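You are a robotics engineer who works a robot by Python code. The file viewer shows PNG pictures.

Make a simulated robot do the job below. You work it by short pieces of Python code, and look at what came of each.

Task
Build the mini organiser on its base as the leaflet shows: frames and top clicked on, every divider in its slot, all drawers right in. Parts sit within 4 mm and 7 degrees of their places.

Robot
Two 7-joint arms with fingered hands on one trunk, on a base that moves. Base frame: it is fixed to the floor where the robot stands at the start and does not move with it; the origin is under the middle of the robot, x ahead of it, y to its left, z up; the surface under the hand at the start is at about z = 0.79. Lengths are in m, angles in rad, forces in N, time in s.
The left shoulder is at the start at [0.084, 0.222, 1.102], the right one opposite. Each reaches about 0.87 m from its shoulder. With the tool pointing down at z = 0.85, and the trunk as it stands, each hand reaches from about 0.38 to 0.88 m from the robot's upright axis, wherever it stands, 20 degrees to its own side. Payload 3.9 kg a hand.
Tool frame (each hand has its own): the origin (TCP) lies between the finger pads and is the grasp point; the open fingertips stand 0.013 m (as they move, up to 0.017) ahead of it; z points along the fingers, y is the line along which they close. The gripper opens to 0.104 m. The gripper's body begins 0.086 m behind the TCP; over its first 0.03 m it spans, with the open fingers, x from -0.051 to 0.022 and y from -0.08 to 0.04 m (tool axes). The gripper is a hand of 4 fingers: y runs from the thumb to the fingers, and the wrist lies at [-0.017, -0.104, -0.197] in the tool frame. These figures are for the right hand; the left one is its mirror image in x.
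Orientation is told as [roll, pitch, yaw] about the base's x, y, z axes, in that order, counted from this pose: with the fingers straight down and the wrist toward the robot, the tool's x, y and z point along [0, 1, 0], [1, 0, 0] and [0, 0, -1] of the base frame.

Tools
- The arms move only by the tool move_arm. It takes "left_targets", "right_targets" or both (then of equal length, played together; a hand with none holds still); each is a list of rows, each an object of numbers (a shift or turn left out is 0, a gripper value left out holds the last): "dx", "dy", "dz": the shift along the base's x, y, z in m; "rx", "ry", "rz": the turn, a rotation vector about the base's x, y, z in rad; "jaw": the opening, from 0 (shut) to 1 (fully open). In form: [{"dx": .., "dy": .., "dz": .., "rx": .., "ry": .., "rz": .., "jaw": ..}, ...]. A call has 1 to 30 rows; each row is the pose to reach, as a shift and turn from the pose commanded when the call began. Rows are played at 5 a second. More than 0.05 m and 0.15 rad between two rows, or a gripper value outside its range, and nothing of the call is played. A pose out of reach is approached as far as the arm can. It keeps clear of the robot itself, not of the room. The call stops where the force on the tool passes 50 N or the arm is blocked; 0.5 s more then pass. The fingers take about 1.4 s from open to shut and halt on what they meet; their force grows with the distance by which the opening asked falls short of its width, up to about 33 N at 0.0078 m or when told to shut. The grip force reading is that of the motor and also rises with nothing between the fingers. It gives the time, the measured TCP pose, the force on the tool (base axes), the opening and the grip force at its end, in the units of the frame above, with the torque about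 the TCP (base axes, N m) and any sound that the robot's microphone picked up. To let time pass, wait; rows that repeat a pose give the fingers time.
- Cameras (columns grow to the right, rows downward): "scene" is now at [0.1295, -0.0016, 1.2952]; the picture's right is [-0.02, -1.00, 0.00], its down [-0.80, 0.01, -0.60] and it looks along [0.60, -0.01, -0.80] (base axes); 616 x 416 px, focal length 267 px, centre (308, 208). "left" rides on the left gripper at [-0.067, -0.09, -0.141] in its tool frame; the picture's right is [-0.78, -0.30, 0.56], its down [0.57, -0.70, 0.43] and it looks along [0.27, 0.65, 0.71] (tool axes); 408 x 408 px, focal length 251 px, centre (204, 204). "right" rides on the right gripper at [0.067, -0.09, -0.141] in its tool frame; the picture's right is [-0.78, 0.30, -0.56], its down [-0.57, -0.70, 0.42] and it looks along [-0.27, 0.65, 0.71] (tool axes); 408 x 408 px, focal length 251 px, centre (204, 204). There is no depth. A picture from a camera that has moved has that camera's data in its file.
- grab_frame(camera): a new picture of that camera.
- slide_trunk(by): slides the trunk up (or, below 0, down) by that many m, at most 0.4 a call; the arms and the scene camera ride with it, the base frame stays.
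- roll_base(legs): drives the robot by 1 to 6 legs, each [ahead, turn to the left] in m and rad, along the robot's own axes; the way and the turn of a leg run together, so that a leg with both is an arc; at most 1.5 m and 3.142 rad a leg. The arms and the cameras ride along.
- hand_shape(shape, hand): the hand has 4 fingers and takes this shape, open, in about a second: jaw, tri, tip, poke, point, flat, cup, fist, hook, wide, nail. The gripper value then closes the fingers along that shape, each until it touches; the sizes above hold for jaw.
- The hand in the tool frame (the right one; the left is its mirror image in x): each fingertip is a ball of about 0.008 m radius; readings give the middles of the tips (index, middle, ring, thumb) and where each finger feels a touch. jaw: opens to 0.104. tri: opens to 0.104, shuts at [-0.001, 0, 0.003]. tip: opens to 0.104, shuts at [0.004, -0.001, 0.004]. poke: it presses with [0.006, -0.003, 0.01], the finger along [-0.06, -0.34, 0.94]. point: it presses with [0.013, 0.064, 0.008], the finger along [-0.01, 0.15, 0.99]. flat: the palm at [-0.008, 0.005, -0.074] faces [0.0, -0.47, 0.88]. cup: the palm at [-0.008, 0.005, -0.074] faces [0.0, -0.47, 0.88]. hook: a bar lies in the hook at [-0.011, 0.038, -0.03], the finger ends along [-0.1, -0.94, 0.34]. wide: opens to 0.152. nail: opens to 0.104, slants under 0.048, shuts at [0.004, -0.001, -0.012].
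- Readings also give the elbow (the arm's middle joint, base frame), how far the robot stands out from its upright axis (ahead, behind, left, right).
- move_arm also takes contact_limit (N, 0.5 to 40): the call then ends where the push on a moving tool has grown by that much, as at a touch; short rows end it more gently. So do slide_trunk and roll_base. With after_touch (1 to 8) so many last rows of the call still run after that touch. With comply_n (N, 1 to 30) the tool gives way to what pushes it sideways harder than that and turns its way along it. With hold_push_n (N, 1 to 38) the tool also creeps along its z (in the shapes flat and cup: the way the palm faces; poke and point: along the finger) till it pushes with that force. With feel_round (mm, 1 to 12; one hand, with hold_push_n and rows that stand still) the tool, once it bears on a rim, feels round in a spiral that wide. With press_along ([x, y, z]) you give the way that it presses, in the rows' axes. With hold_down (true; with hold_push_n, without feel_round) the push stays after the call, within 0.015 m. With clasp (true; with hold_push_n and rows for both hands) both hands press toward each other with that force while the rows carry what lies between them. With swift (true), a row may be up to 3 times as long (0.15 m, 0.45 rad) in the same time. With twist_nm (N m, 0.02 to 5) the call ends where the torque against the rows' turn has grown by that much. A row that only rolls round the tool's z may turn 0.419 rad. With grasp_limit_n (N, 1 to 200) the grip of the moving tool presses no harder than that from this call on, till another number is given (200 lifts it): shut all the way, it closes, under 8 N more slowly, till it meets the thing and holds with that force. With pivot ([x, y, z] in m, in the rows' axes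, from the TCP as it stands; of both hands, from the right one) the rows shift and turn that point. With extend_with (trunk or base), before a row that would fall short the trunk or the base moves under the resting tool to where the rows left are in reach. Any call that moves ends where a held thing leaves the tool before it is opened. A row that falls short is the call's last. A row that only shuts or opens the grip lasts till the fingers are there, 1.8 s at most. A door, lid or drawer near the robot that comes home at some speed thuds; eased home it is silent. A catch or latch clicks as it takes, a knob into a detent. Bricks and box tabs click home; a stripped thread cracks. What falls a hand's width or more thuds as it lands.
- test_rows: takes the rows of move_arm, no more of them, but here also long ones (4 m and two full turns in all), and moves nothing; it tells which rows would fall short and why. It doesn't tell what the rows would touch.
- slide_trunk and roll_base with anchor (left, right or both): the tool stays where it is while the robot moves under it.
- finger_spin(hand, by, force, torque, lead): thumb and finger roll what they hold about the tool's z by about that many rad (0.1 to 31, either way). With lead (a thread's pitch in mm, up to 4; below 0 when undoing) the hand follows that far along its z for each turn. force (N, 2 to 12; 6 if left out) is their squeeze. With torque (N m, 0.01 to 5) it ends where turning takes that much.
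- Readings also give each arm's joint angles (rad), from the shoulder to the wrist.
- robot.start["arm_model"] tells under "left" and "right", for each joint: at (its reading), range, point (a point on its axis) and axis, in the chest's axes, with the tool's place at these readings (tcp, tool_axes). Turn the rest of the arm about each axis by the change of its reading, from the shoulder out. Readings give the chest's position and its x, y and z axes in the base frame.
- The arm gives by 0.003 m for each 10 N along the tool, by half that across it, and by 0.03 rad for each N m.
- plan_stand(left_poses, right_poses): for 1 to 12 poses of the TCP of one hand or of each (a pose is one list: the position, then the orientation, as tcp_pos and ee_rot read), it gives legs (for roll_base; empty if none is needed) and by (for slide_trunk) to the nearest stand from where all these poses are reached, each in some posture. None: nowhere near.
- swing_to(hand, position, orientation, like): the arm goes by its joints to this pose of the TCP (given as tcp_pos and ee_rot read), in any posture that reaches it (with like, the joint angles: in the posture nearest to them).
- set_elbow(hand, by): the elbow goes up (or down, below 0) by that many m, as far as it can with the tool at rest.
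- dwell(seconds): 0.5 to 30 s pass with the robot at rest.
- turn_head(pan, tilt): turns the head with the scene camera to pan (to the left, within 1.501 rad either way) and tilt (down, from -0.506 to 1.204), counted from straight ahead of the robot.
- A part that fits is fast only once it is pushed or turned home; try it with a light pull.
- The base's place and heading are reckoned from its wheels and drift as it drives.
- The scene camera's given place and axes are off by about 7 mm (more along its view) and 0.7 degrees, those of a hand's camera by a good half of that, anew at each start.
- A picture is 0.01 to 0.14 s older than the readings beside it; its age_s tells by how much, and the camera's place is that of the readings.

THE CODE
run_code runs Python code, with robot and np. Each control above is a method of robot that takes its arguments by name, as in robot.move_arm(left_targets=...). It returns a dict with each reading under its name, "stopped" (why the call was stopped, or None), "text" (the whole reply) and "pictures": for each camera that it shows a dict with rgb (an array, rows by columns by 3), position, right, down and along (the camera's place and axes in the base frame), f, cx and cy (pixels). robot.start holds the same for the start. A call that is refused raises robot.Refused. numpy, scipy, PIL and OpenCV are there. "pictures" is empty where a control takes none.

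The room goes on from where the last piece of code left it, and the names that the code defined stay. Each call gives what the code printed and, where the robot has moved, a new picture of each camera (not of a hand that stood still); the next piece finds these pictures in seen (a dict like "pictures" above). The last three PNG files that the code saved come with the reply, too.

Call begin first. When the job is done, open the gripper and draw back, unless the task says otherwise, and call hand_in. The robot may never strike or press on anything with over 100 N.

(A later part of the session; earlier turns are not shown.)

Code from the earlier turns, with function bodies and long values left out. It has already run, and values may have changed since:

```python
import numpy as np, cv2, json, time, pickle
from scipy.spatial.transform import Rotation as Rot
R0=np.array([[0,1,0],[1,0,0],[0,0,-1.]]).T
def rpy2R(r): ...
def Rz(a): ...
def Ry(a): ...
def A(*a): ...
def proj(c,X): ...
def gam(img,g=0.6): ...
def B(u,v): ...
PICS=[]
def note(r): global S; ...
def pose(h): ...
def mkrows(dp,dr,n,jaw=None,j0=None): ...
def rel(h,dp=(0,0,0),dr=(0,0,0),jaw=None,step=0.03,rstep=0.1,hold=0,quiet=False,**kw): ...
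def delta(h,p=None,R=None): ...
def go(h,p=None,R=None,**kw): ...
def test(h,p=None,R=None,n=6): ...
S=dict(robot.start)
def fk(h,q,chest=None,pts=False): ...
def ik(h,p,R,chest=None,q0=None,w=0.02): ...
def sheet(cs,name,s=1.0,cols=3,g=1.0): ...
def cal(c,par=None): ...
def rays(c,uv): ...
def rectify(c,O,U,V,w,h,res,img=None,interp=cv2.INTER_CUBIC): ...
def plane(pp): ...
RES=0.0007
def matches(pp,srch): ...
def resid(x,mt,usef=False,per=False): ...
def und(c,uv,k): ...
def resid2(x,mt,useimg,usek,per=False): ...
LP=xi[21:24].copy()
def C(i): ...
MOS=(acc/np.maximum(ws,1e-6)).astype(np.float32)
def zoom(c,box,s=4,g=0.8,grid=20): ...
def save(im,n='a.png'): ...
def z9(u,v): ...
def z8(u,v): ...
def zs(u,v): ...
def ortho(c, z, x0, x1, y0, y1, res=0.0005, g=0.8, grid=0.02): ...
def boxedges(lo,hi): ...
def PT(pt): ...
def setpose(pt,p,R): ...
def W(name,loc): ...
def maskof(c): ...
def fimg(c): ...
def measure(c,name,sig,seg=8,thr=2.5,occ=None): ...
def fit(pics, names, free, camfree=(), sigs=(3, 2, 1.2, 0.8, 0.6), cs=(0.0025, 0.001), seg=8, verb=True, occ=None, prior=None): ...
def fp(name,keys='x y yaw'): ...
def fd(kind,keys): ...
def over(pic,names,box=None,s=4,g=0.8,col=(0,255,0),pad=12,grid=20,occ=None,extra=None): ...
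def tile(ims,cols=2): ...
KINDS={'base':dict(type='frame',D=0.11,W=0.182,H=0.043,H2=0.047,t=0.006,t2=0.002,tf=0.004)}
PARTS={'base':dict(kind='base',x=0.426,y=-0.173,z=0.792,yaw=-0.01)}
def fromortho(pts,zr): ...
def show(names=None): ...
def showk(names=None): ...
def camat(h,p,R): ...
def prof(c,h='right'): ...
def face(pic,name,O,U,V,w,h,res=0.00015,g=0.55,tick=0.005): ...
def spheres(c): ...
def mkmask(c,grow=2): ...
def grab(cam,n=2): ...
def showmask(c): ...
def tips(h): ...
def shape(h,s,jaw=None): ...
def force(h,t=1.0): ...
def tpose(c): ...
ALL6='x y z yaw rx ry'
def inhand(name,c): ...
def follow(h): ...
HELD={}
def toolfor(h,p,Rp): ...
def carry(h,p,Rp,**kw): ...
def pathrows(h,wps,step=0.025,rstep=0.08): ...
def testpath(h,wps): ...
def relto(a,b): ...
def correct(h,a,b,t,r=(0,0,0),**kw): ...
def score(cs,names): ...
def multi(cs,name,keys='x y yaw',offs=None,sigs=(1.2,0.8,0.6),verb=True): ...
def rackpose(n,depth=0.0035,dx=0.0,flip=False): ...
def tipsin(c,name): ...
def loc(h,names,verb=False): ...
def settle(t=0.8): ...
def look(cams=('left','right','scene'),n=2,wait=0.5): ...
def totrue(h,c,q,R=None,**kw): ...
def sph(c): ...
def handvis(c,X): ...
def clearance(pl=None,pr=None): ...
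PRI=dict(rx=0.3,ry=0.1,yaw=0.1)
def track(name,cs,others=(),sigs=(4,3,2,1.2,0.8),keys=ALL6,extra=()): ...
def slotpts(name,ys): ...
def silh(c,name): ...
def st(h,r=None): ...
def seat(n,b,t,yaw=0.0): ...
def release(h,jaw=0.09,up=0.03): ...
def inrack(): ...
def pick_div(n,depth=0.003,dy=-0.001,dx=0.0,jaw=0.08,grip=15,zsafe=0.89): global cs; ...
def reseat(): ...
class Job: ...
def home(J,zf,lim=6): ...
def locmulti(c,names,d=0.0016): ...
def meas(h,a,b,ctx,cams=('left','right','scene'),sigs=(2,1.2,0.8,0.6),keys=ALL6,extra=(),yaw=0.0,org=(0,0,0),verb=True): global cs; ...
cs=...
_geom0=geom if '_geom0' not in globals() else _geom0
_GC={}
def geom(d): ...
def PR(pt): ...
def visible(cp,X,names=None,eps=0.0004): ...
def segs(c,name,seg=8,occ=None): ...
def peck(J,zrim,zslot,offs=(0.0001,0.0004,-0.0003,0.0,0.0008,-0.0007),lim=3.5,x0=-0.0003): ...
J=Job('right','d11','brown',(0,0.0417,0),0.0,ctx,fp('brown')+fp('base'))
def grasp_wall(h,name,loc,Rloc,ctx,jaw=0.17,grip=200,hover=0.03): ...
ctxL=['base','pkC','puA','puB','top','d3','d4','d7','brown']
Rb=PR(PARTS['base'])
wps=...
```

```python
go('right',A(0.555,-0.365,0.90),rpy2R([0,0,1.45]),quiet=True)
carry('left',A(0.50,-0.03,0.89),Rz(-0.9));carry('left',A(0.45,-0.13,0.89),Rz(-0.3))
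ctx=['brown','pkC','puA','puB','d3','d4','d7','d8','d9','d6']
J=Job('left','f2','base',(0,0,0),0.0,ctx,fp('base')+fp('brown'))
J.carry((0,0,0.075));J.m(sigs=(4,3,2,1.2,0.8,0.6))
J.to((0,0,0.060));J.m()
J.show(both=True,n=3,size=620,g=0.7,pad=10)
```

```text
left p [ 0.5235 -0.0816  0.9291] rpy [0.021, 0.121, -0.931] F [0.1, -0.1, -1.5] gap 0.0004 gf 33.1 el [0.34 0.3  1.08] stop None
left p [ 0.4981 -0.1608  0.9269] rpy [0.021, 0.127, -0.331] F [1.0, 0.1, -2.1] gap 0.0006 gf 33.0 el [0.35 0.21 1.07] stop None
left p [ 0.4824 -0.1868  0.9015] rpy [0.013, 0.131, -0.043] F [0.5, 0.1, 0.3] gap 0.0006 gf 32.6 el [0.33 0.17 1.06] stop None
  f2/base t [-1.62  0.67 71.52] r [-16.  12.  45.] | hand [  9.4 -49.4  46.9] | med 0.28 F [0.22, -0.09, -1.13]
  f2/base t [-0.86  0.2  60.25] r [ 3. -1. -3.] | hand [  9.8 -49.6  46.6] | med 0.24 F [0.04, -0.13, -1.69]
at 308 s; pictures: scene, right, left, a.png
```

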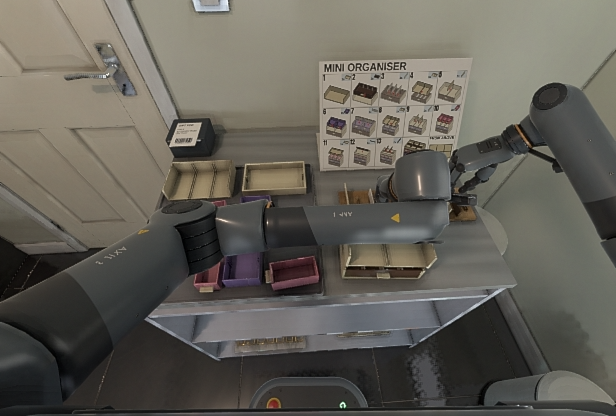

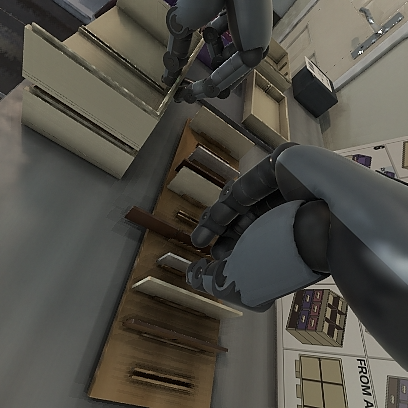

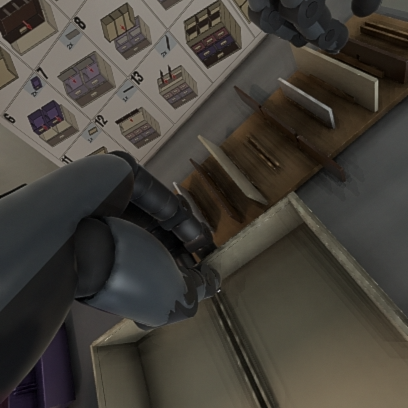

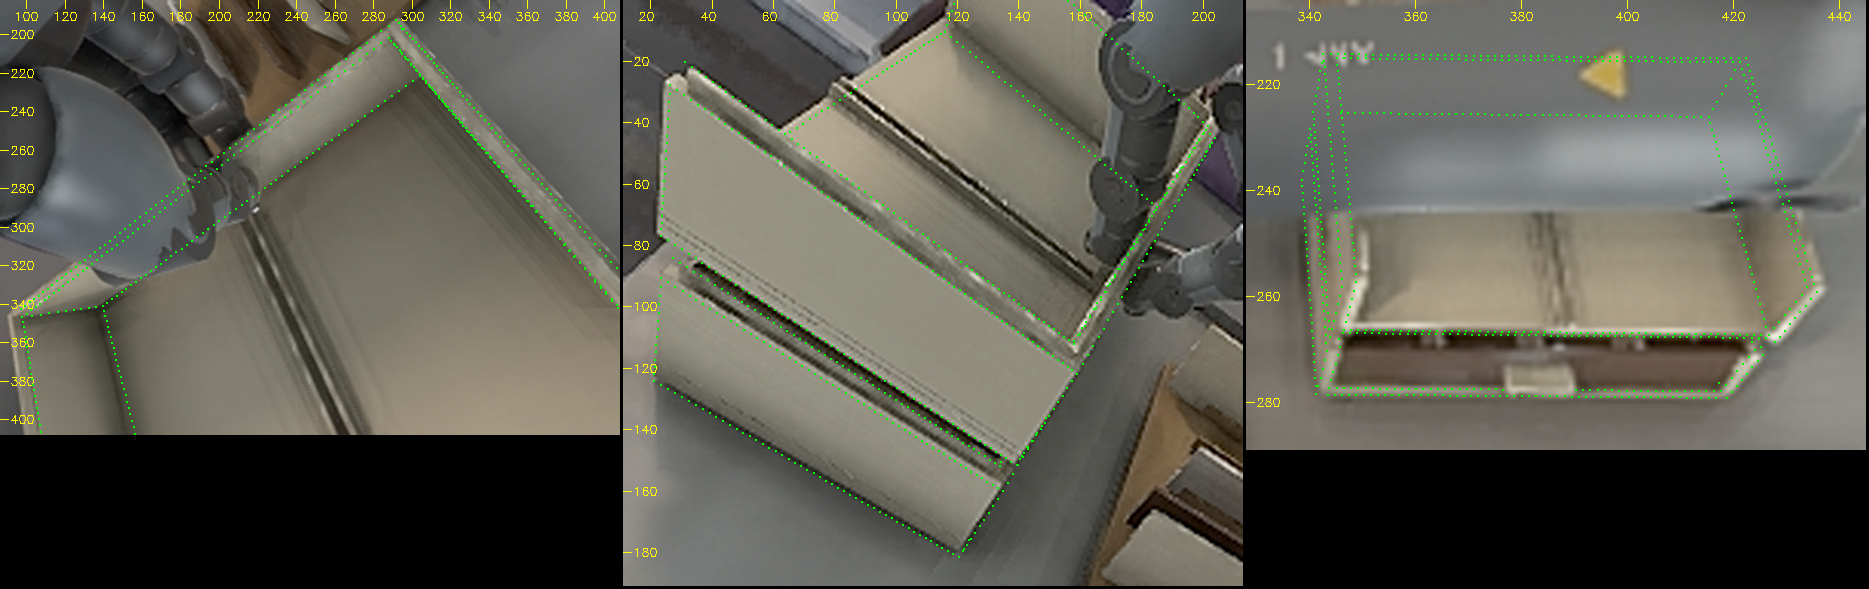

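```python
MOSB=cv2.GaussianBlur(MOS,(0,0),1.3)
_m=np.zeros(MOS.shape,np.uint8);_m[35:-45,35:-40]=255
LPTS=cv2.goodFeaturesToTrack(MOSB,90,0.03,28,mask=_m,blockSize=15)[:,0].astype(int)
def leaf(p,srch=10,T=20):
    c=C(p);O,U,V,N=plane(LP);X=O+U*(LPTS[:,:1]+.5)*RES+V*(LPTS[:,1:]+.5)*RES;ok=np.ones(len(X),bool);H,Wd=c['rgb'].shape[:2]
    for a,b in((1,1),(1,-1),(-1,1),(-1,-1)):
        Y=X+(U*a+V*b)*T*RES;dep=(Y-c['position'])@c['along'];uv=proj(c,Y)
        ok&=(dep>0.05)&(uv[:,0]>1)&(uv[:,1]>1)&(uv[:,0]<Wd-1)&(uv[:,1]<H-1)
        if ok.any(): ok[ok]=handvis(c,Y[ok])&visible(c['position'],Y[ok])
    p['lm']=None
    if ok.sum()<2: return 0
    G=cv2.GaussianBlur(rectify(c,O,U,V,0.44,0.31,RES,cv2.cvtColor(c['rgb'],cv2.COLOR_RGB2GRAY)).astype(np.float32),(0,0),1.5);X3=[];x2=[]
    for (x,y),Xi in zip(LPTS[ok],X[ok]):
        if min(x,y)<T+srch or x+T+srch>=G.shape[1] or y+T+srch>=G.shape[0]: continue
        res=cv2.matchTemplate(G[y-T-srch:y+T+srch+1,x-T-srch:x+T+srch+1],MOSB[y-T:y+T+1,x-T:x+T+1],cv2.TM_CCOEFF_NORMED)
        _,mx,_,(a,b)=cv2.minMaxLoc(res)
        if mx<0.8 or a in(0,2*srch) or b in(0,2*srch): continue
        da=0.5*(res[b,a-1]-res[b,a+1])/(res[b,a-1]-2*mx+res[b,a+1]);db=0.5*(res[b-1,a]-res[b+1,a])/(res[b-1,a]-2*mx+res[b+1,a])
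        X3.append(Xi);x2.append(proj(c,Xi+(U*(a+da-srch)+V*(b+db-srch))*RES))
    if len(X3)>=2: p['lm']=(np.array(X3),np.array(x2))
    return len(X3)
def fit(pics,names,free,camfree=(),sigs=(3,2,1.2,0.8,0.6),cs=(0.0025,0.001),seg=8,verb=True,occ=None,prior=None):
    pics=[PICS[i] if isinstance(i,(int,np.integer)) else i for i in pics]
    cf=[p for p in pics if p['id'] in camfree];nf=len(free)
    for p in cf:
        p['dpar']=np.array(p.get('dpar',np.zeros(7)),float)
        if 'lm' not in p and 'left_tips' in p: leaf(p)
    def get(): return np.r_[[d.get(k,0) for d,k in free],np.concatenate([p['dpar'][:6] for p in cf]) if cf else []]
    def put(x):
        for (d,k),v in zip(free,x): d[k]=float(v)
        for i,p in enumerate(cf): p['dpar'][:6]=x[nf+6*i:nf+6*i+6]
    x0=get();xp=x0.copy();xp[nf:]=0
    sp=np.r_[[(0.05 if k in('yaw','rx','ry') else 0.01) if not(prior and k in prior) else prior[k] for d,k in free],np.tile([cs[0]]*3+[cs[1]]*3,len(cf))]
    def edges(): return {n:W(n,geom(KINDS[PARTS[n]['kind']])[0]) for n in names}
    for sig in sigs:
        Ms=[];G=[]
        for p in pics:
            c=C(p);L=[]
            for n in names:
                m=measure(c,n,sig,seg,occ=occ)
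                if m and len(m['k']): Ms.append((p,n,m));L.append((n,m))
            lm=p.get('lm') if p['id'] in camfree else None
            mm=[m['m'] for n,m in L];nn=[m['n'] for n,m in L];ww=[m['w'] for n,m in L]
            if lm is not None:
                k=len(lm[0]);mm+=[lm[1],lm[1]];nn+=[np.tile([1.,0],(k,1)),np.tile([0,1.],(k,1))];ww+=[np.full(2*k,2.5)]
            if mm: G.append((p,L,lm,np.vstack(mm),np.vstack(nn),np.concatenate(ww)))
        if not G: print('nothing seen');return [],np.zeros(1)
        def pts(g,Es): return np.vstack([Es[n][m['k'],0]+(Es[n][m['k'],1]-Es[n][m['k'],0])*m['t'][:,None] for n,m in g[1]]+([g[2][0]]*2 if g[2] is not None else []))
        def rs(g,c,X): return ((proj(c,X)-g[3])*g[4]).sum(1)
        x=get();Es=edges();Cs=[C(g[0]) for g in G];Xs=[pts(g,Es) for g in G];R0_=[rs(g,c,X) for g,c,X in zip(G,Cs,Xs)]
        r0=np.concatenate(R0_);wt=np.concatenate([g[5] for g in G]);ofs=np.cumsum([0]+[len(a) for a in R0_])
        if len(x)==0: r=r0;cov=np.zeros((0,0));break
        J=np.zeros((len(r0),len(x)))
        for i in range(len(x)):
            xx=x.copy();xx[i]+=1e-5;put(xx)
            if i<nf:
                Es=edges();J[:,i]=(np.concatenate([rs(g,c,pts(g,Es)) for g,c in zip(G,Cs)])-r0)/1e-5
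            else:
                for j,g in enumerate(G):
                    if g[0] is cf[(i-nf)//6]: J[ofs[j]:ofs[j+1],i]=(rs(g,C(g[0]),Xs[j])-R0_[j])/1e-5
        dx=np.zeros(len(x))
        for it in range(8):
            r=r0+J@dx;ww=wt**2/(1+(r/(0.6*sig))**2)/0.7**2
            Hh=J.T@(J*ww[:,None])+np.diag(1/sp**2)
            dx=np.linalg.solve(Hh,-J.T@(ww*r0)-(x-xp)/sp**2)
        put(x+dx);cov=np.linalg.inv(Hh)
    if verb:
        print('segs',len(r),'/',sum(m['tot'] for p,n,m in Ms),'med |r| %.2f'%np.median(np.abs(r)),' '.join('%s=%.1f(%.1f)'%(k,d[k]*1000,1000*np.sqrt(cov[i,i])) for i,(d,k) in enumerate(free)))
    return Ms,r
t0=time.time()
for c in cs[:2]:
    old=c['dpar'].copy();n=leaf(c);print(c['cam'],n,locmulti(c,['base']+ctx),(old*1000).round(1),(c['dpar']*1000).round(1))
print(time.time()-t0)
multi(cs,'f2',ALL6,offs=[(0,0,0),(2,0,0),(-2,0,0),(0,2,0),(0,-2,0),(0,0,2),(0,0,-2),(-2,2,0)],sigs=(1.5,1,0.7,0.6));relto('f2','base');inhand('f2',cs[0])
J.show(both=True,n=3,size=620,g=0.7,pad=10)
```

```text
left 32 [38, 38, 38, 38, 38] [ 0.2  0.3 -0.5  0.1  0.2  0.8  0. ] [ 4.6  1.7 -0.1  0.   1.   1.7  0. ]
right 3 [77, 77, 77, 74, 70] [ 0.2 -0.5 -1.4 -0.3 -0.6  0.9  0. ] [-0.5  1.   1.4 -0.5 -0.2 -0.2  0. ]
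0.7436048984527588
  multi f2 [(151, (0.0, 0.0, 0.0)), (149, (-0.0, 0.0, 0.1)), (148, (-0.1, 0.0, 0.1)), (142, (-1.6, 0.0, 0.1)), (137, (-0.6, -1.4, 1.2)), (136, (-0.3, 0.1, 0.4)), (116, (0.3, 1.3, -0.3)), (105, (-1.9, 1.3, -0.2))]
  f2 in base: t [-0.52  0.3  59.62] r [-3.2  1.1 -5.4]
  in hand [  9.7 -50.   46.2] [ -37. -120.   67.]
at 308 s; pictures: a.png
```

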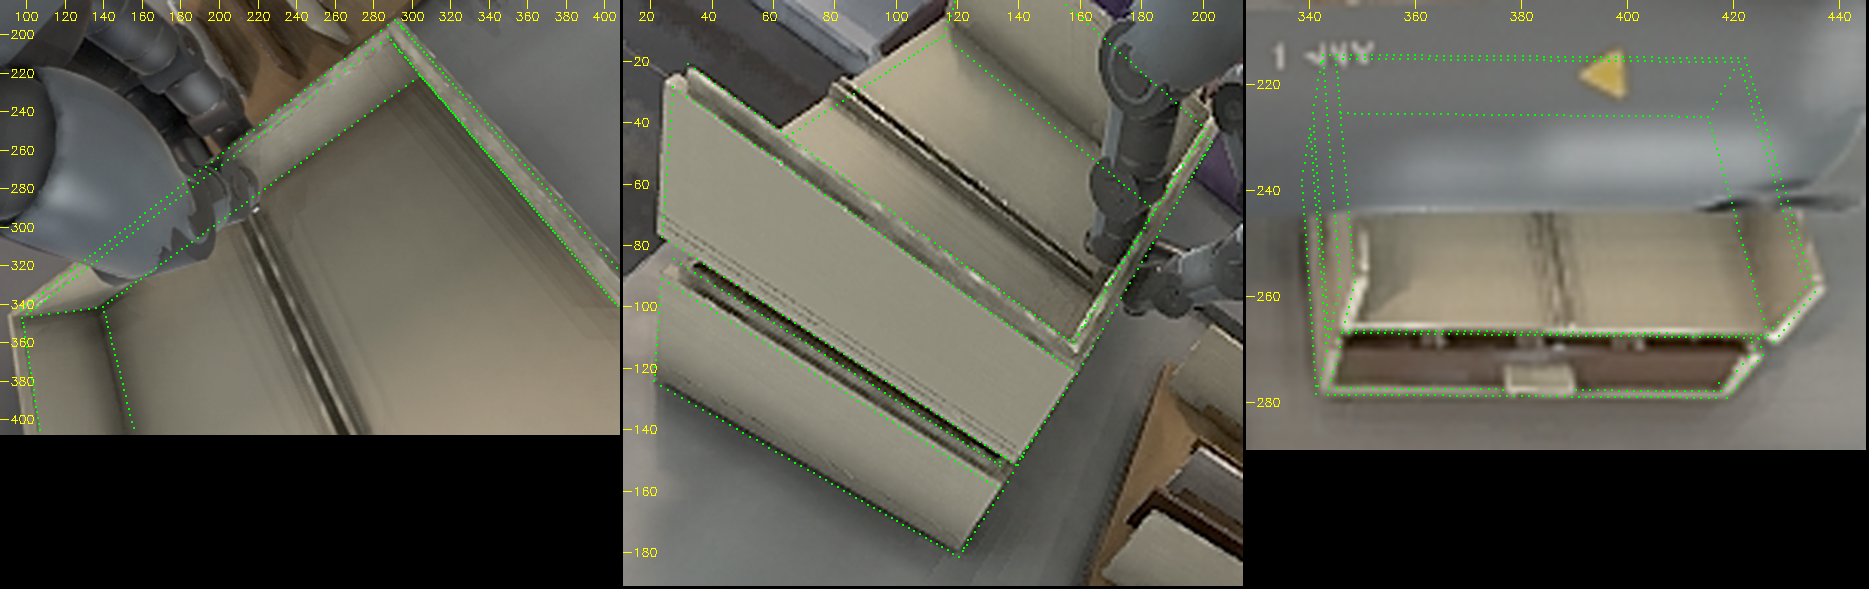

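```python
def rmulti(cs,name,n=16,st=0.0015,sr=0.02,keys=ALL6,sigs=(1.5,1,0.7,0.6),verb=True,rounds=1):
    out=[];rng=np.random.default_rng(len(PICS));p0=dict(PARTS[name]);ks=keys.split()
    for rd in range(rounds):
        for i in range(n):
            PARTS[name].update(p0)
            if i:
                for k in ks: PARTS[name][k]=PARTS[name].get(k,0)+float(rng.normal()*(sr if k in('yaw','rx','ry') else st))
            fit(cs,[name],fp(name,keys),sigs=sigs,verb=False,prior=PRI)
            out.append((score(cs,[name]),dict(PARTS[name])))
        out.sort(key=lambda a:-a[0]);p0=out[0][1]
    PARTS[name].update(p0);R=PR(p0)
    if verb: print('  rmulti',name,[(round(s),tuple((R.T@(PT(p)-PT(p0))*1000).round(1).tolist())) for s,p in out[:5]])
t0=time.time();rmulti(cs,'f2',rounds=2);relto('f2','base');inhand('f2',cs[0]);print(time.time()-t0)
J.show(both=True,n=3,size=620,g=0.7,pad=10)
save(tile([zoom(cs[1],(10,10,80,135),9,0.8,10),zoom(cs[1],(110,95,180,190),9,0.8,10)]),'b.png')
```

```text
rmulti f2 [(151, (0.0, 0.0, 0.0)), (151, (-0.0, -0.0, 0.0)), (151, (-0.0, -0.0, 0.0)), (151, (-0.0, -0.0, 0.0)), (151, (0.1, 0.0, -0.0))]
  f2 in base: t [-0.52  0.3  59.62] r [-3.2  1.1 -5.5]
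  in hand [  9.7 -50.   46.2] [ -37. -120.   67.]
2.3195583820343018
at 308 s; pictures: a.png, b.png
```

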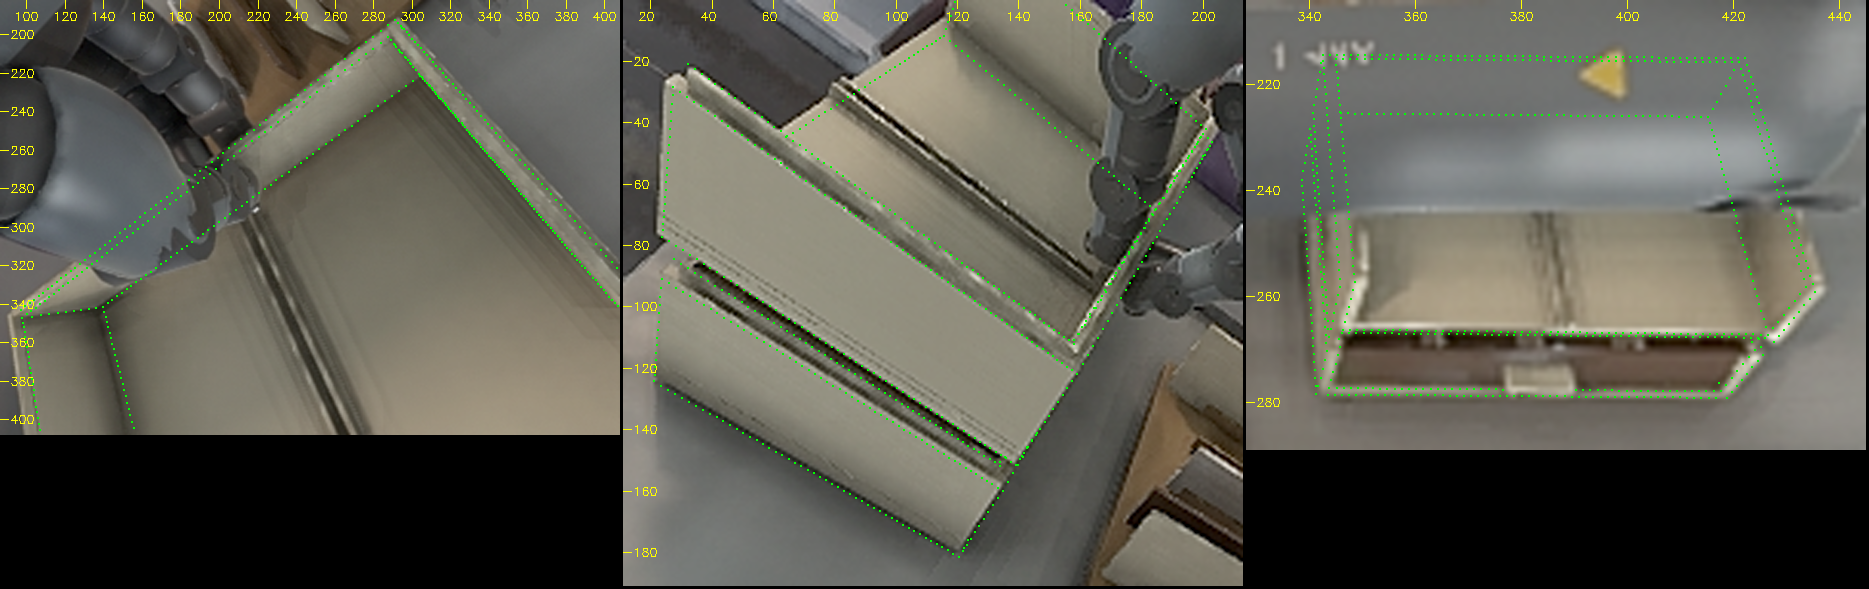

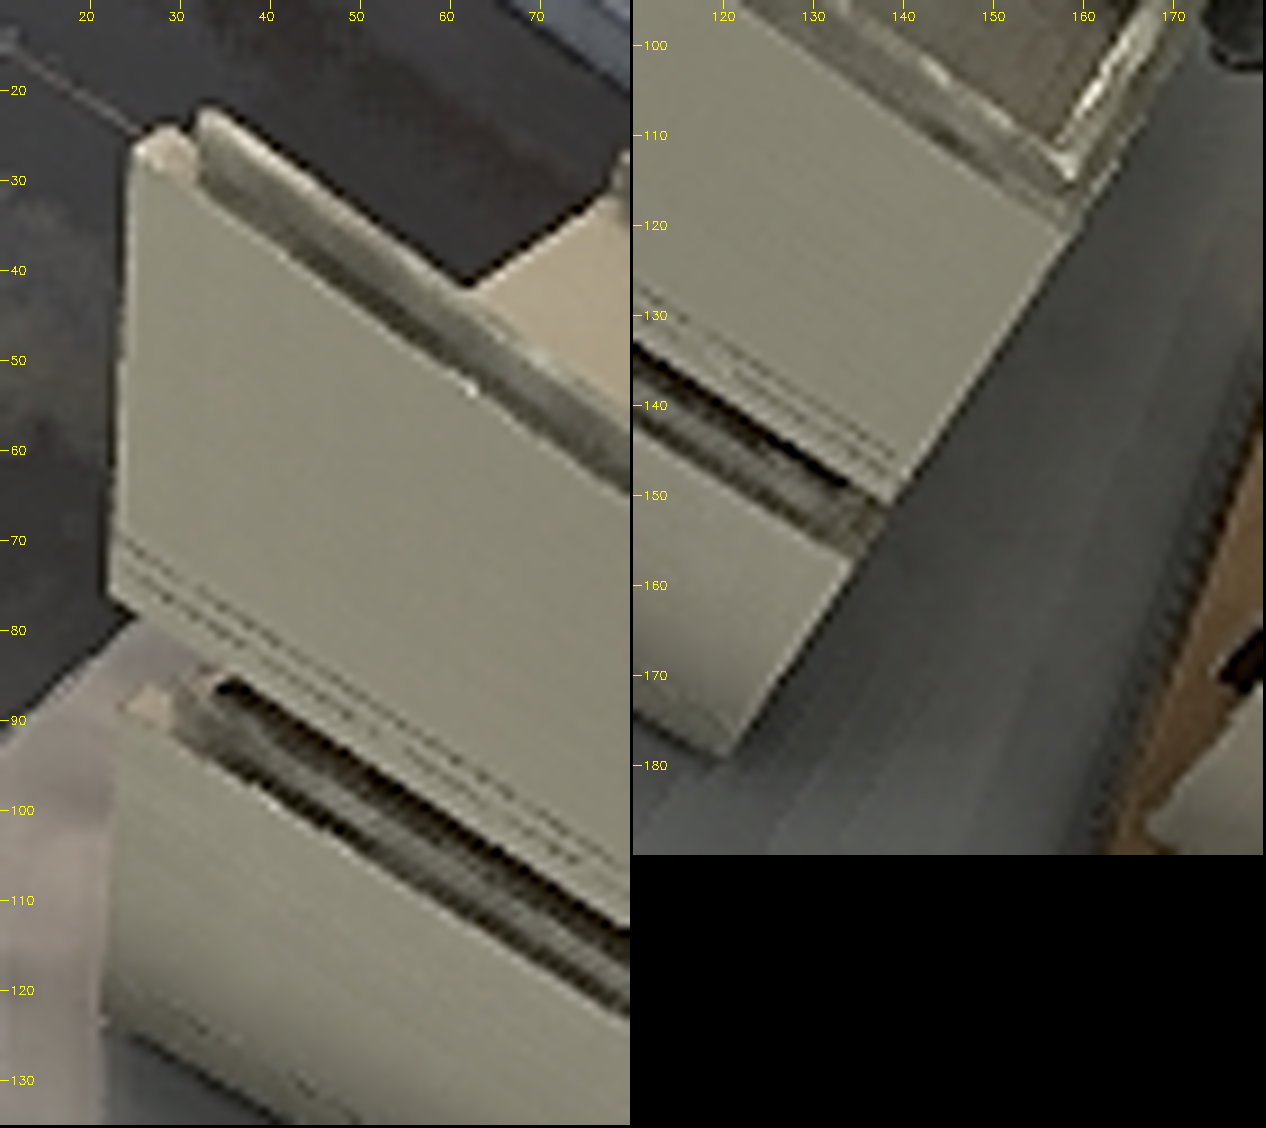

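```python
def _geom0b(d):
    if d['type']!='frame': return _geom00(d)
    a,b,H,H2,t,t2,tf=d['D']/2,d['W']/2,d['H'],d['H2'],d['t'],d['t2'],d['tf'];s0=d.get('s0',0.005);zf=d.get('zf',0);E=[];Bx=[]
    def Ush(a_,b_,z,x0=-a): return [((x0,-b_,z),(a_,-b_,z)),((a_,-b_,z),(a_,b_,z)),((a_,b_,z),(x0,b_,z))]
    E=Ush(a,b,0)+Ush(a,b,H)+Ush(a-t,b-t,H2,-a+s0)+Ush(a-t,b-t,tf)
    E+=[((-a,-b+t,tf),(-a,b-t,tf)),((-a,-b+t,zf),(-a,b-t,zf))]
    for s in(-1,1):
        E+=[((-a,s*b,0),(-a,s*b,H)),((a,s*b,0),(a,s*b,H)),((-a,s*(b-t),tf),(-a,s*(b-t),H)),((a-t,s*(b-t),tf),(a-t,s*(b-t),H2))]
        Bx+=[((-a,min(s*b,s*(b-t)),0),(a,max(s*b,s*(b-t)),H)),((-a+s0,min(s*(b-t+t2),s*(b-t)),0),(a-t+t2,max(s*(b-t+t2),s*(b-t)),H2))]
    Bx+=[((-a,-b,zf),(a,b,tf)),((a-t,-b,0),(a,b,H)),((a-t,-b+t,0),(a-t+t2,b-t,H2))]
    E+=Ush(a-t+t2,b-t+t2,H2,-a+s0)
    return np.array(E,float),np.array(Bx,float)
if '_geom00' not in globals(): _geom00=_geom0
_geom0=_geom0b;_GC.clear()
best=[]
p0=dict(PARTS['f2']);k0=dict(KINDS['f2'])
for dH,dH2,dtf in[(0,0,0),(2,2,2),(1,2,1),(2,3,2),(3,3,3),(1,3,1)]:
    PARTS['f2'].update(p0);KINDS['f2'].update(k0);KINDS['f2']['H']+=dH/1e3;KINDS['f2']['H2']+=dH2/1e3;KINDS['f2']['tf']+=dtf/1e3
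    rmulti(cs,'f2',n=8,verb=False)
    fit(cs,['f2'],fp('f2',ALL6)+fd('f2','D W H H2 t tf'),sigs=(1,0.7,0.6),prior=PRI)
    best.append((score(cs,['f2']),dict(PARTS['f2']),dict(KINDS['f2'])));print(best[-1][0])
best.sort(key=lambda a:-a[0]);PARTS['f2'].update(best[0][1]);KINDS['f2'].update(best[0][2]);relto('f2','base')
J.show(both=True,n=2,size=850,g=0.7,pad=10)
```

```text
segs 297 / 329 med |r| 0.21 x=429.1(0.2) y=-172.5(0.2) z=849.9(0.3) yaw=-17.8(1.8) rx=-6.9(2.2) ry=7.2(2.9) D=110.5(0.3) W=183.0(0.6) H=45.1(0.3) H2=48.4(0.3) t=5.2(0.1) tf=8.8(0.4)
178.35817031042143
segs 288 / 329 med |r| 0.19 x=428.4(0.1) y=-172.7(0.2) z=849.7(0.3) yaw=-17.8(1.7) rx=-7.2(2.2) ry=8.1(2.9) D=111.1(0.3) W=182.2(0.5) H=47.4(0.3) H2=50.3(0.3) t=5.0(0.1) tf=9.6(0.4)
169.5523519039866
segs 284 / 329 med |r| 0.21 x=429.4(0.2) y=-173.0(0.2) z=849.8(0.3) yaw=-21.3(1.9) rx=-4.4(2.2) ry=3.8(2.9) D=111.0(0.3) W=181.5(0.6) H=45.2(0.3) H2=50.5(0.3) t=5.0(0.1) tf=7.5(0.5)
174.83309665133845
segs 322 / 338 med |r| 0.19 x=428.6(0.1) y=-173.7(0.2) z=850.8(0.3) yaw=-18.2(1.4) rx=34.5(1.8) ry=4.5(2.5) D=111.2(0.2) W=179.5(0.4) H=47.6(0.4) H2=52.4(0.3) t=5.0(0.1) tf=9.8(0.4)
216.15626068666558
segs 322 / 338 med |r| 0.15 x=428.5(0.1) y=-173.7(0.1) z=850.6(0.3) yaw=-18.8(1.4) rx=34.1(1.8) ry=5.1(2.4) D=111.1(0.2) W=179.2(0.4) H=48.9(0.3) H2=52.6(0.3) t=4.8(0.1) tf=10.0(0.4)
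225.48206248943558
segs 313 / 338 med |r| 0.19 x=428.5(0.1) y=-173.5(0.2) z=850.8(0.3) yaw=-18.9(1.5) rx=31.7(2.0) ry=6.8(3.1) D=110.8(0.2) W=180.2(0.5) H=47.3(0.4) H2=52.2(0.3) t=5.0(0.1) tf=7.4(0.5)
198.07199653588353
  f2 in base: t [-1.73 -0.38 60.22] r [34.1  5.1 -1.8]
at 308 s; pictures: a.png
```

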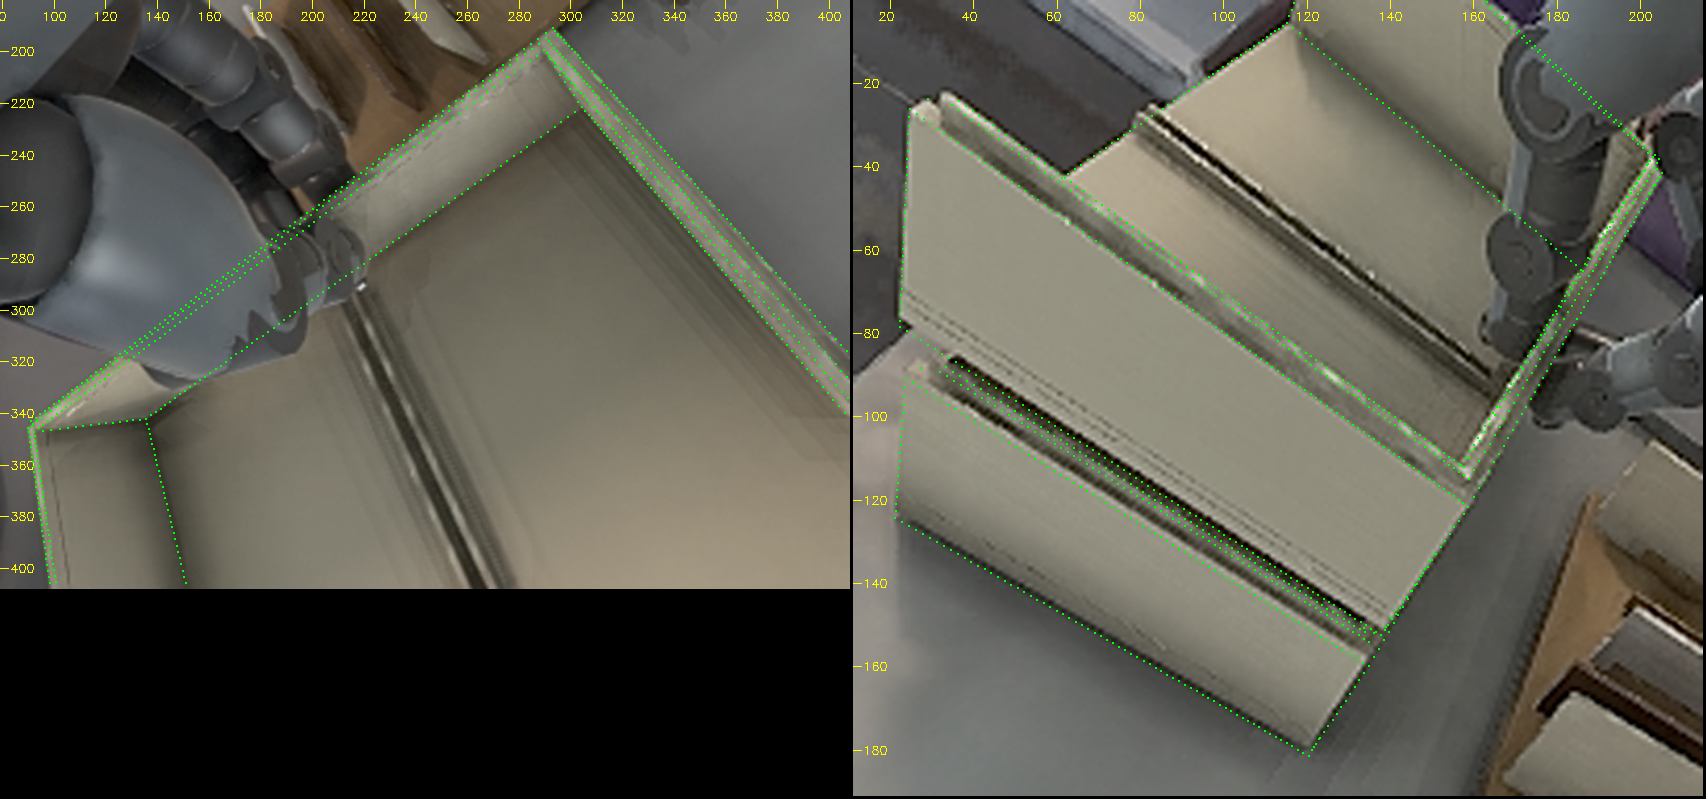

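```python
cur={n:dict(p) for n,p in PARTS.items()}
PARTS['base'].update(x=0.4262,y=-0.1729,yaw=-0.0244)
for n in('brown','d2','d6','d11','f2'): PARTS[n]['hide']=True
bp=[PICS[i] for i in(7,8,9,10,11,12,14,19,20,21,22,26)]
for c in bp: c.pop('segc',None)
res=[];p0=dict(PARTS['base']);k0=dict(KINDS['base'])
for dz,dW,dH,dH2 in[(0,0,0,0),(2,0,0,0),(2,-1,0,0),(2,-1,1,1),(3,-1,1,1),(2,-2,2,1),(1,-1,1,1)]:
    PARTS['base'].update(p0);KINDS['base'].update(k0);PARTS['base']['z']+=dz/1e3
    for k,v in(('H',dH-dz),('H2',dH2-dz),('tf',-dz),('W',dW)): KINDS['base'][k]+=v/1e3
    fit(bp,['base'],fp('base','x y z yaw')+fd('base','D W H H2 t tf t2'),sigs=(1,0.7,0.5));res.append((score(bp,['base']),dict(PARTS['base']),dict(KINDS['base'])));print(res[-1][0])
res.sort(key=lambda a:-a[0]);KINDS['base'].update(res[0][2]);PARTS['base'].update(res[0][1])
save(tile([over(i,['base'],s=850,g=0.7) for i in (9,12)]))
zb=PARTS['base']['z']
for n in cur: PARTS[n].clear();PARTS[n].update(cur[n])
PARTS['base']['z']=zb
```

```text
segs 1506 / 1551 med |r| 0.25 x=426.2(0.0) y=-172.9(0.0) z=790.4(0.4) yaw=-24.6(0.6) D=110.4(0.1) W=181.4(0.1) H=45.6(0.4) H2=49.9(0.4) t=5.0(0.1) tf=7.0(0.4) t2=2.3(0.1)
980.5665711352506
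segs 1507 / 1552 med |r| 0.25 x=426.2(0.0) y=-172.9(0.0) z=790.5(0.4) yaw=-24.6(0.6) D=110.4(0.1) W=181.4(0.1) H=45.6(0.4) H2=49.8(0.4) t=5.0(0.1) tf=7.0(0.4) t2=2.3(0.1)
980.6604893367148
segs 1506 / 1551 med |r| 0.25 x=426.2(0.0) y=-172.9(0.0) z=790.4(0.4) yaw=-24.6(0.6) D=110.4(0.1) W=181.4(0.1) H=45.6(0.4) H2=49.7(0.4) t=5.0(0.1) tf=7.1(0.4) t2=2.3(0.1)
981.7488112069957
segs 1507 / 1551 med |r| 0.25 x=426.2(0.0) y=-172.9(0.0) z=790.4(0.4) yaw=-24.6(0.6) D=110.4(0.1) W=181.4(0.1) H=45.7(0.4) H2=50.0(0.4) t=5.0(0.1) tf=7.0(0.4) t2=2.3(0.1)
980.8734933310714
segs 1509 / 1551 med |r| 0.25 x=426.2(0.0) y=-172.9(0.0) z=790.4(0.4) yaw=-24.6(0.6) D=110.4(0.1) W=181.4(0.1) H=45.7(0.4) H2=49.9(0.4) t=5.0(0.1) tf=7.0(0.4) t2=2.3(0.1)
980.3159531297845
segs 1506 / 1551 med |r| 0.27 x=425.9(0.1) y=-172.6(0.0) z=788.3(0.4) yaw=-24.7(0.6) D=109.9(0.1) W=179.6(0.1) H=48.9(0.4) H2=52.4(0.4) t=4.4(0.1) tf=9.1(0.4) t2=2.2(0.1)
908.1624956415814
segs 1509 / 1551 med |r| 0.25 x=426.2(0.0) y=-172.9(0.0) z=790.4(0.4) yaw=-24.6(0.6) D=110.4(0.1) W=181.4(0.1) H=45.7(0.4) H2=50.0(0.4) t=5.0(0.1) tf=7.1(0.4) t2=2.3(0.1)
981.2537572889007
at 308 s; pictures: a.png
```

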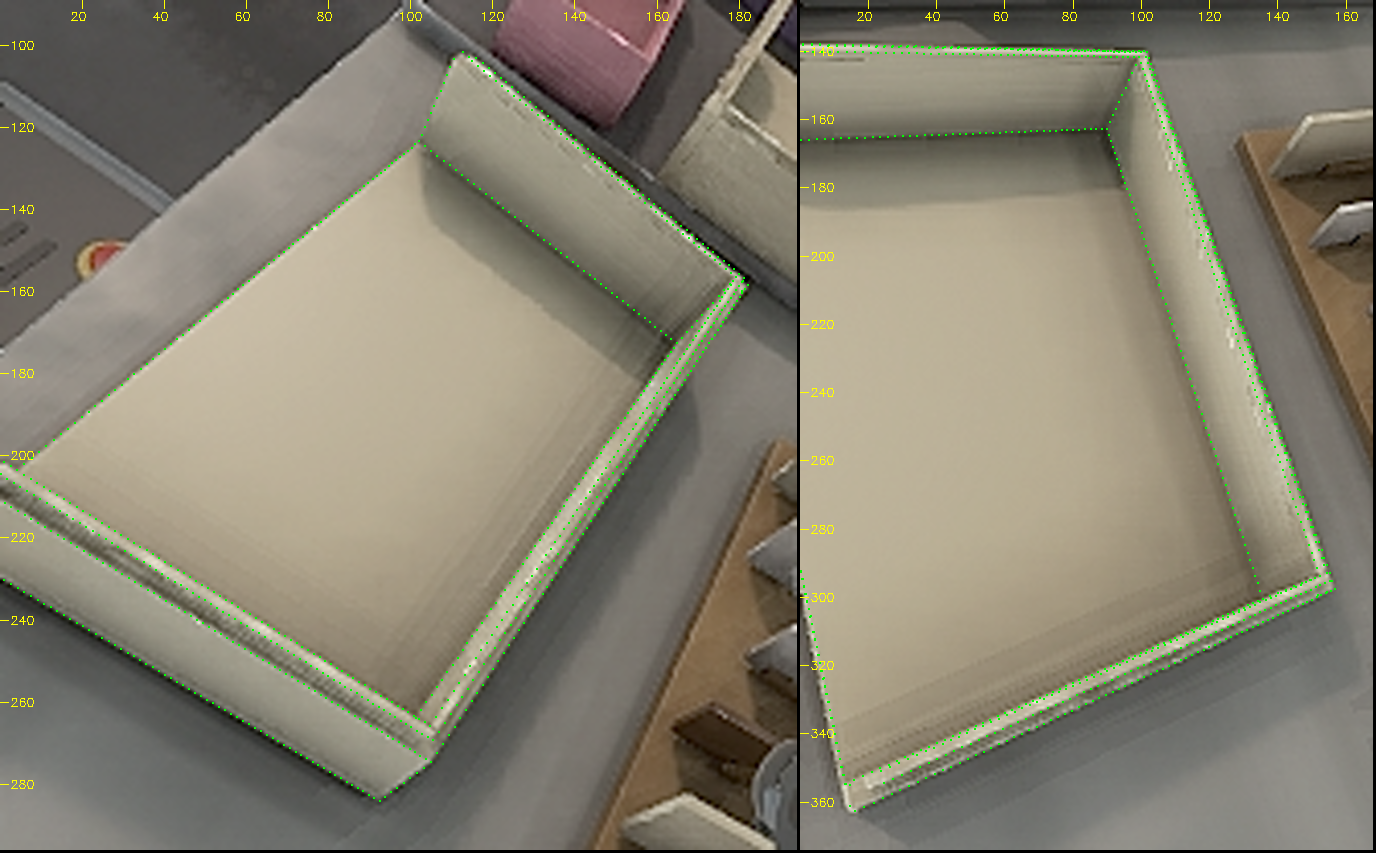

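```python
for c in cs: c.pop('segc',None)
res=[];p0=dict(PARTS['f2'])
for tf in(0.007,0.008,0.009,0.010):
    PARTS['f2'].update(p0);PARTS['f2']['z']+=0.010-tf
    KINDS['f2'].update(KINDS['base']);KINDS['f2'].update(tf=tf,H=tf+0.0386,H2=tf+0.0429,zf=tf-0.003)
    rmulti(cs,'f2',n=10,st=0.001,sr=0.01,verb=False);res.append((score(cs,['f2']),dict(PARTS['f2']),dict(KINDS['f2'])));print(tf,res[-1][0]);relto('f2','base')
res.sort(key=lambda a:-a[0]);PARTS['f2'].update(res[0][1]);KINDS['f2'].update(res[0][2]);inhand('f2',cs[0])
def meas(h,a,b,ctx,cams=('left','right','scene'),sigs=(2,1.2,0.8,0.6),keys=ALL6,extra=(),yaw=0.0,org=(0,0,0),verb=True,nr=8):
    global cs
    cs=look(cams);follow(h)
    own=[c for c in cs if c['cam']==h][0];cf=[c['id'] for c in cs if c['cam']!='scene']
    for c in cs:
        if c['cam']!='scene': locmulti(c,[b]+list(ctx))
    if len(extra): fit(cs,[b]+list(ctx),list(extra),camfree=cf,sigs=(1.0,0.7,0.6),verb=False,prior=dict(x=0.001,y=0.001,yaw=0.01));reseat()
    name,t,Rr=HELD[h];p,R=tpose(own);setpose(PARTS[name],p+R@t,R@Rr)
    fit(cs,[a],fp(a,keys),sigs=sigs,prior=PRI,verb=False)
    if nr: rmulti(cs,a,n=nr,st=0.001,sr=0.02,keys=keys,verb=False)
    Ms,r=fit(cs,[a],fp(a,keys),sigs=(0.6,),prior=PRI,verb=False)
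    pt=PARTS[a];p,R=tpose(own);HELD[h]=(a,R.T@(PT(pt)-p),R.T@PR(pt))
    Rb_=PR(PARTS[b])@Rz(yaw);t=Rb_.T@(PT(pt)-W(b,org));rr=Rot.from_matrix(Rb_.T@PR(pt)).as_rotvec()
    if verb: print('  %s/%s t'%(a,b),(t*1000).round(2),'r',(rr*1000).round(0),'| hand',(HELD[h][1]*1000).round(1),'| sc %.0f/%d'%(score(cs,[a]),len(r)),'F',S.get(h+'_mean force'))
    return t,rr
J.to((0,0,0.056));J.m()
J.show(both=True,n=3,size=620,g=0.7,pad=10)
```

```text
0.007 196.391702679432
  f2 in base: t [-1.1   0.42 62.61] r [30.4 -0.7 -1.1]
0.008 184.87054215921142
  f2 in base: t [-1.53  0.43 62.1 ] r [29.8  6.1  0. ]
0.009 192.3858663438719
  f2 in base: t [-1.11  0.31 60.1 ] r [25.8  3.2 -1.1]
0.01 192.42620372400964
  f2 in base: t [-1.31  0.51 59.9 ] r [30.1  1.9 -0.4]
  in hand [  9.9 -50.9  43.3] [  -4. -121.   73.]
  f2/base t [ 0.34  0.07 55.49] r [5. 2. 3.] | hand [  9.8 -51.4  42.8] | sc 187/318 F [0.54, -0.34, -1.5]
at 310 s; pictures: scene, left, a.png
```

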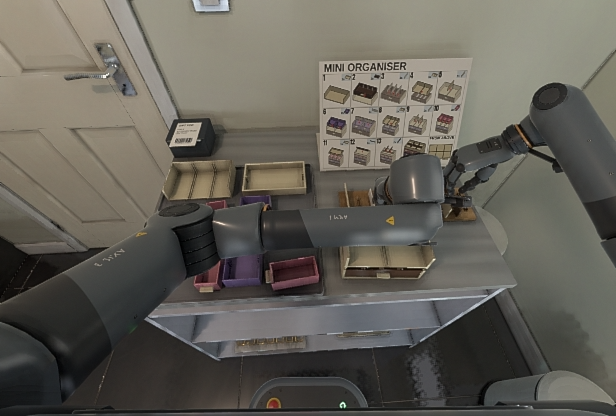

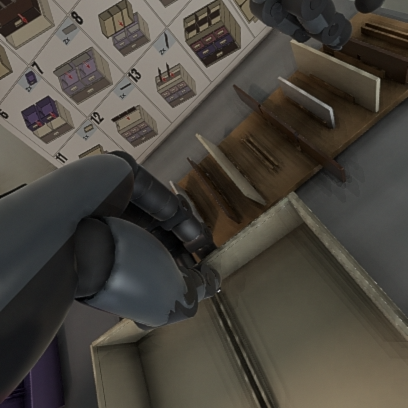

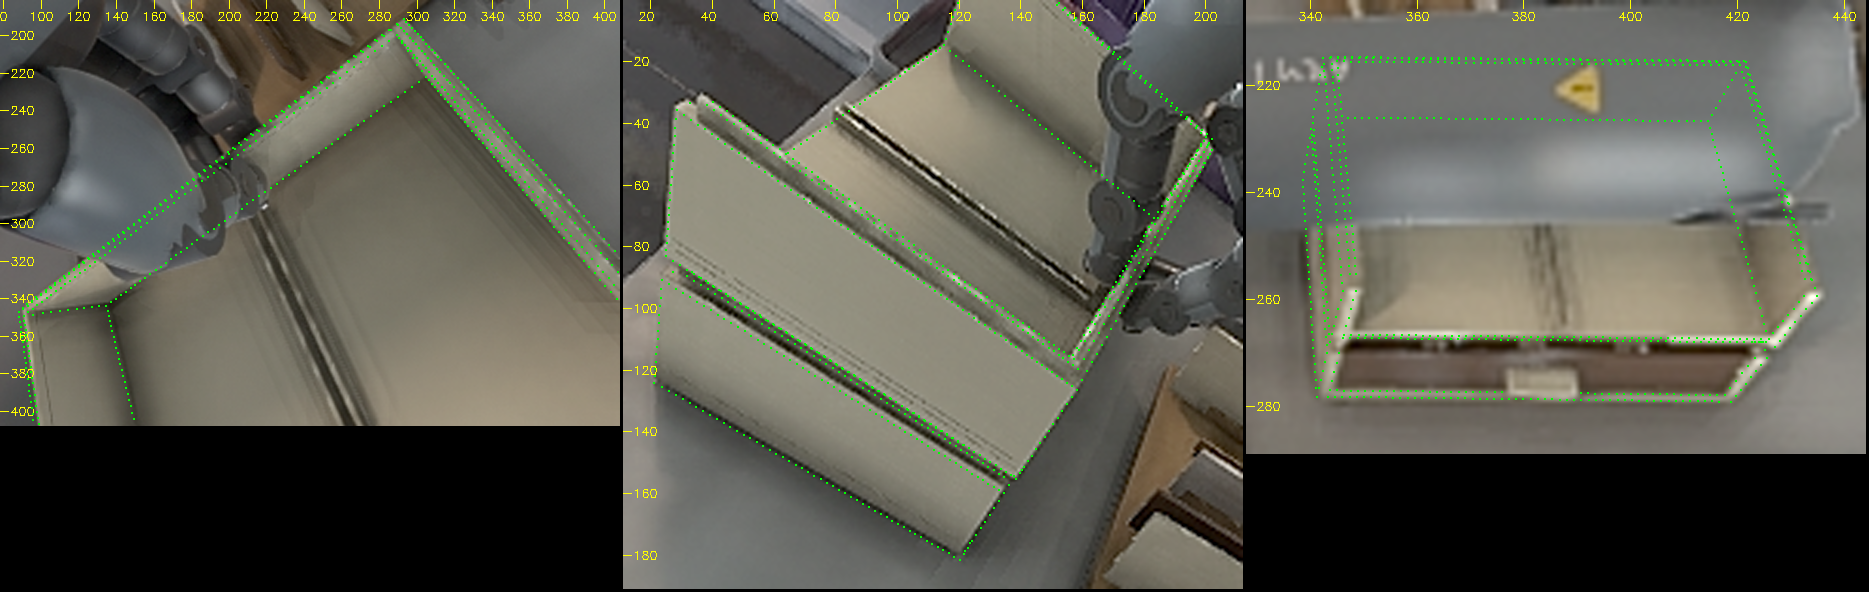

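```python
r=rel('left',(0,0.0003,-0.014),contact_limit=4,step=0.001);J.m()
J.show(both=True,n=3,size=620,g=0.7,pad=10)
save(tile([zoom(cs[1],(10,20,80,135),8,0.8,10),zoom(cs[1],(110,95,180,190),8,0.8,10),zoom(cs[2],(330,245,445,290),6,0.8,10)],3),'b.png')
```

```text
left p [ 0.4858 -0.1894  0.8765] rpy [0.01, 0.12, -0.088] F [-0.6, 0.5, 1.3] gap 0.0006 gf 32.6 el [0.32 0.17 1.05] stop stopped in row 12 (left hand): the force on the tool changed by as much as 
  f2/base t [ 0.31 -0.75 48.95] r [22.  8.  9.] | hand [ 10.2 -51.8  42. ] | sc 206/320 F [-0.34, 0.71, 0.77]
at 313 s; pictures: scene, left, a.png, b.png
```

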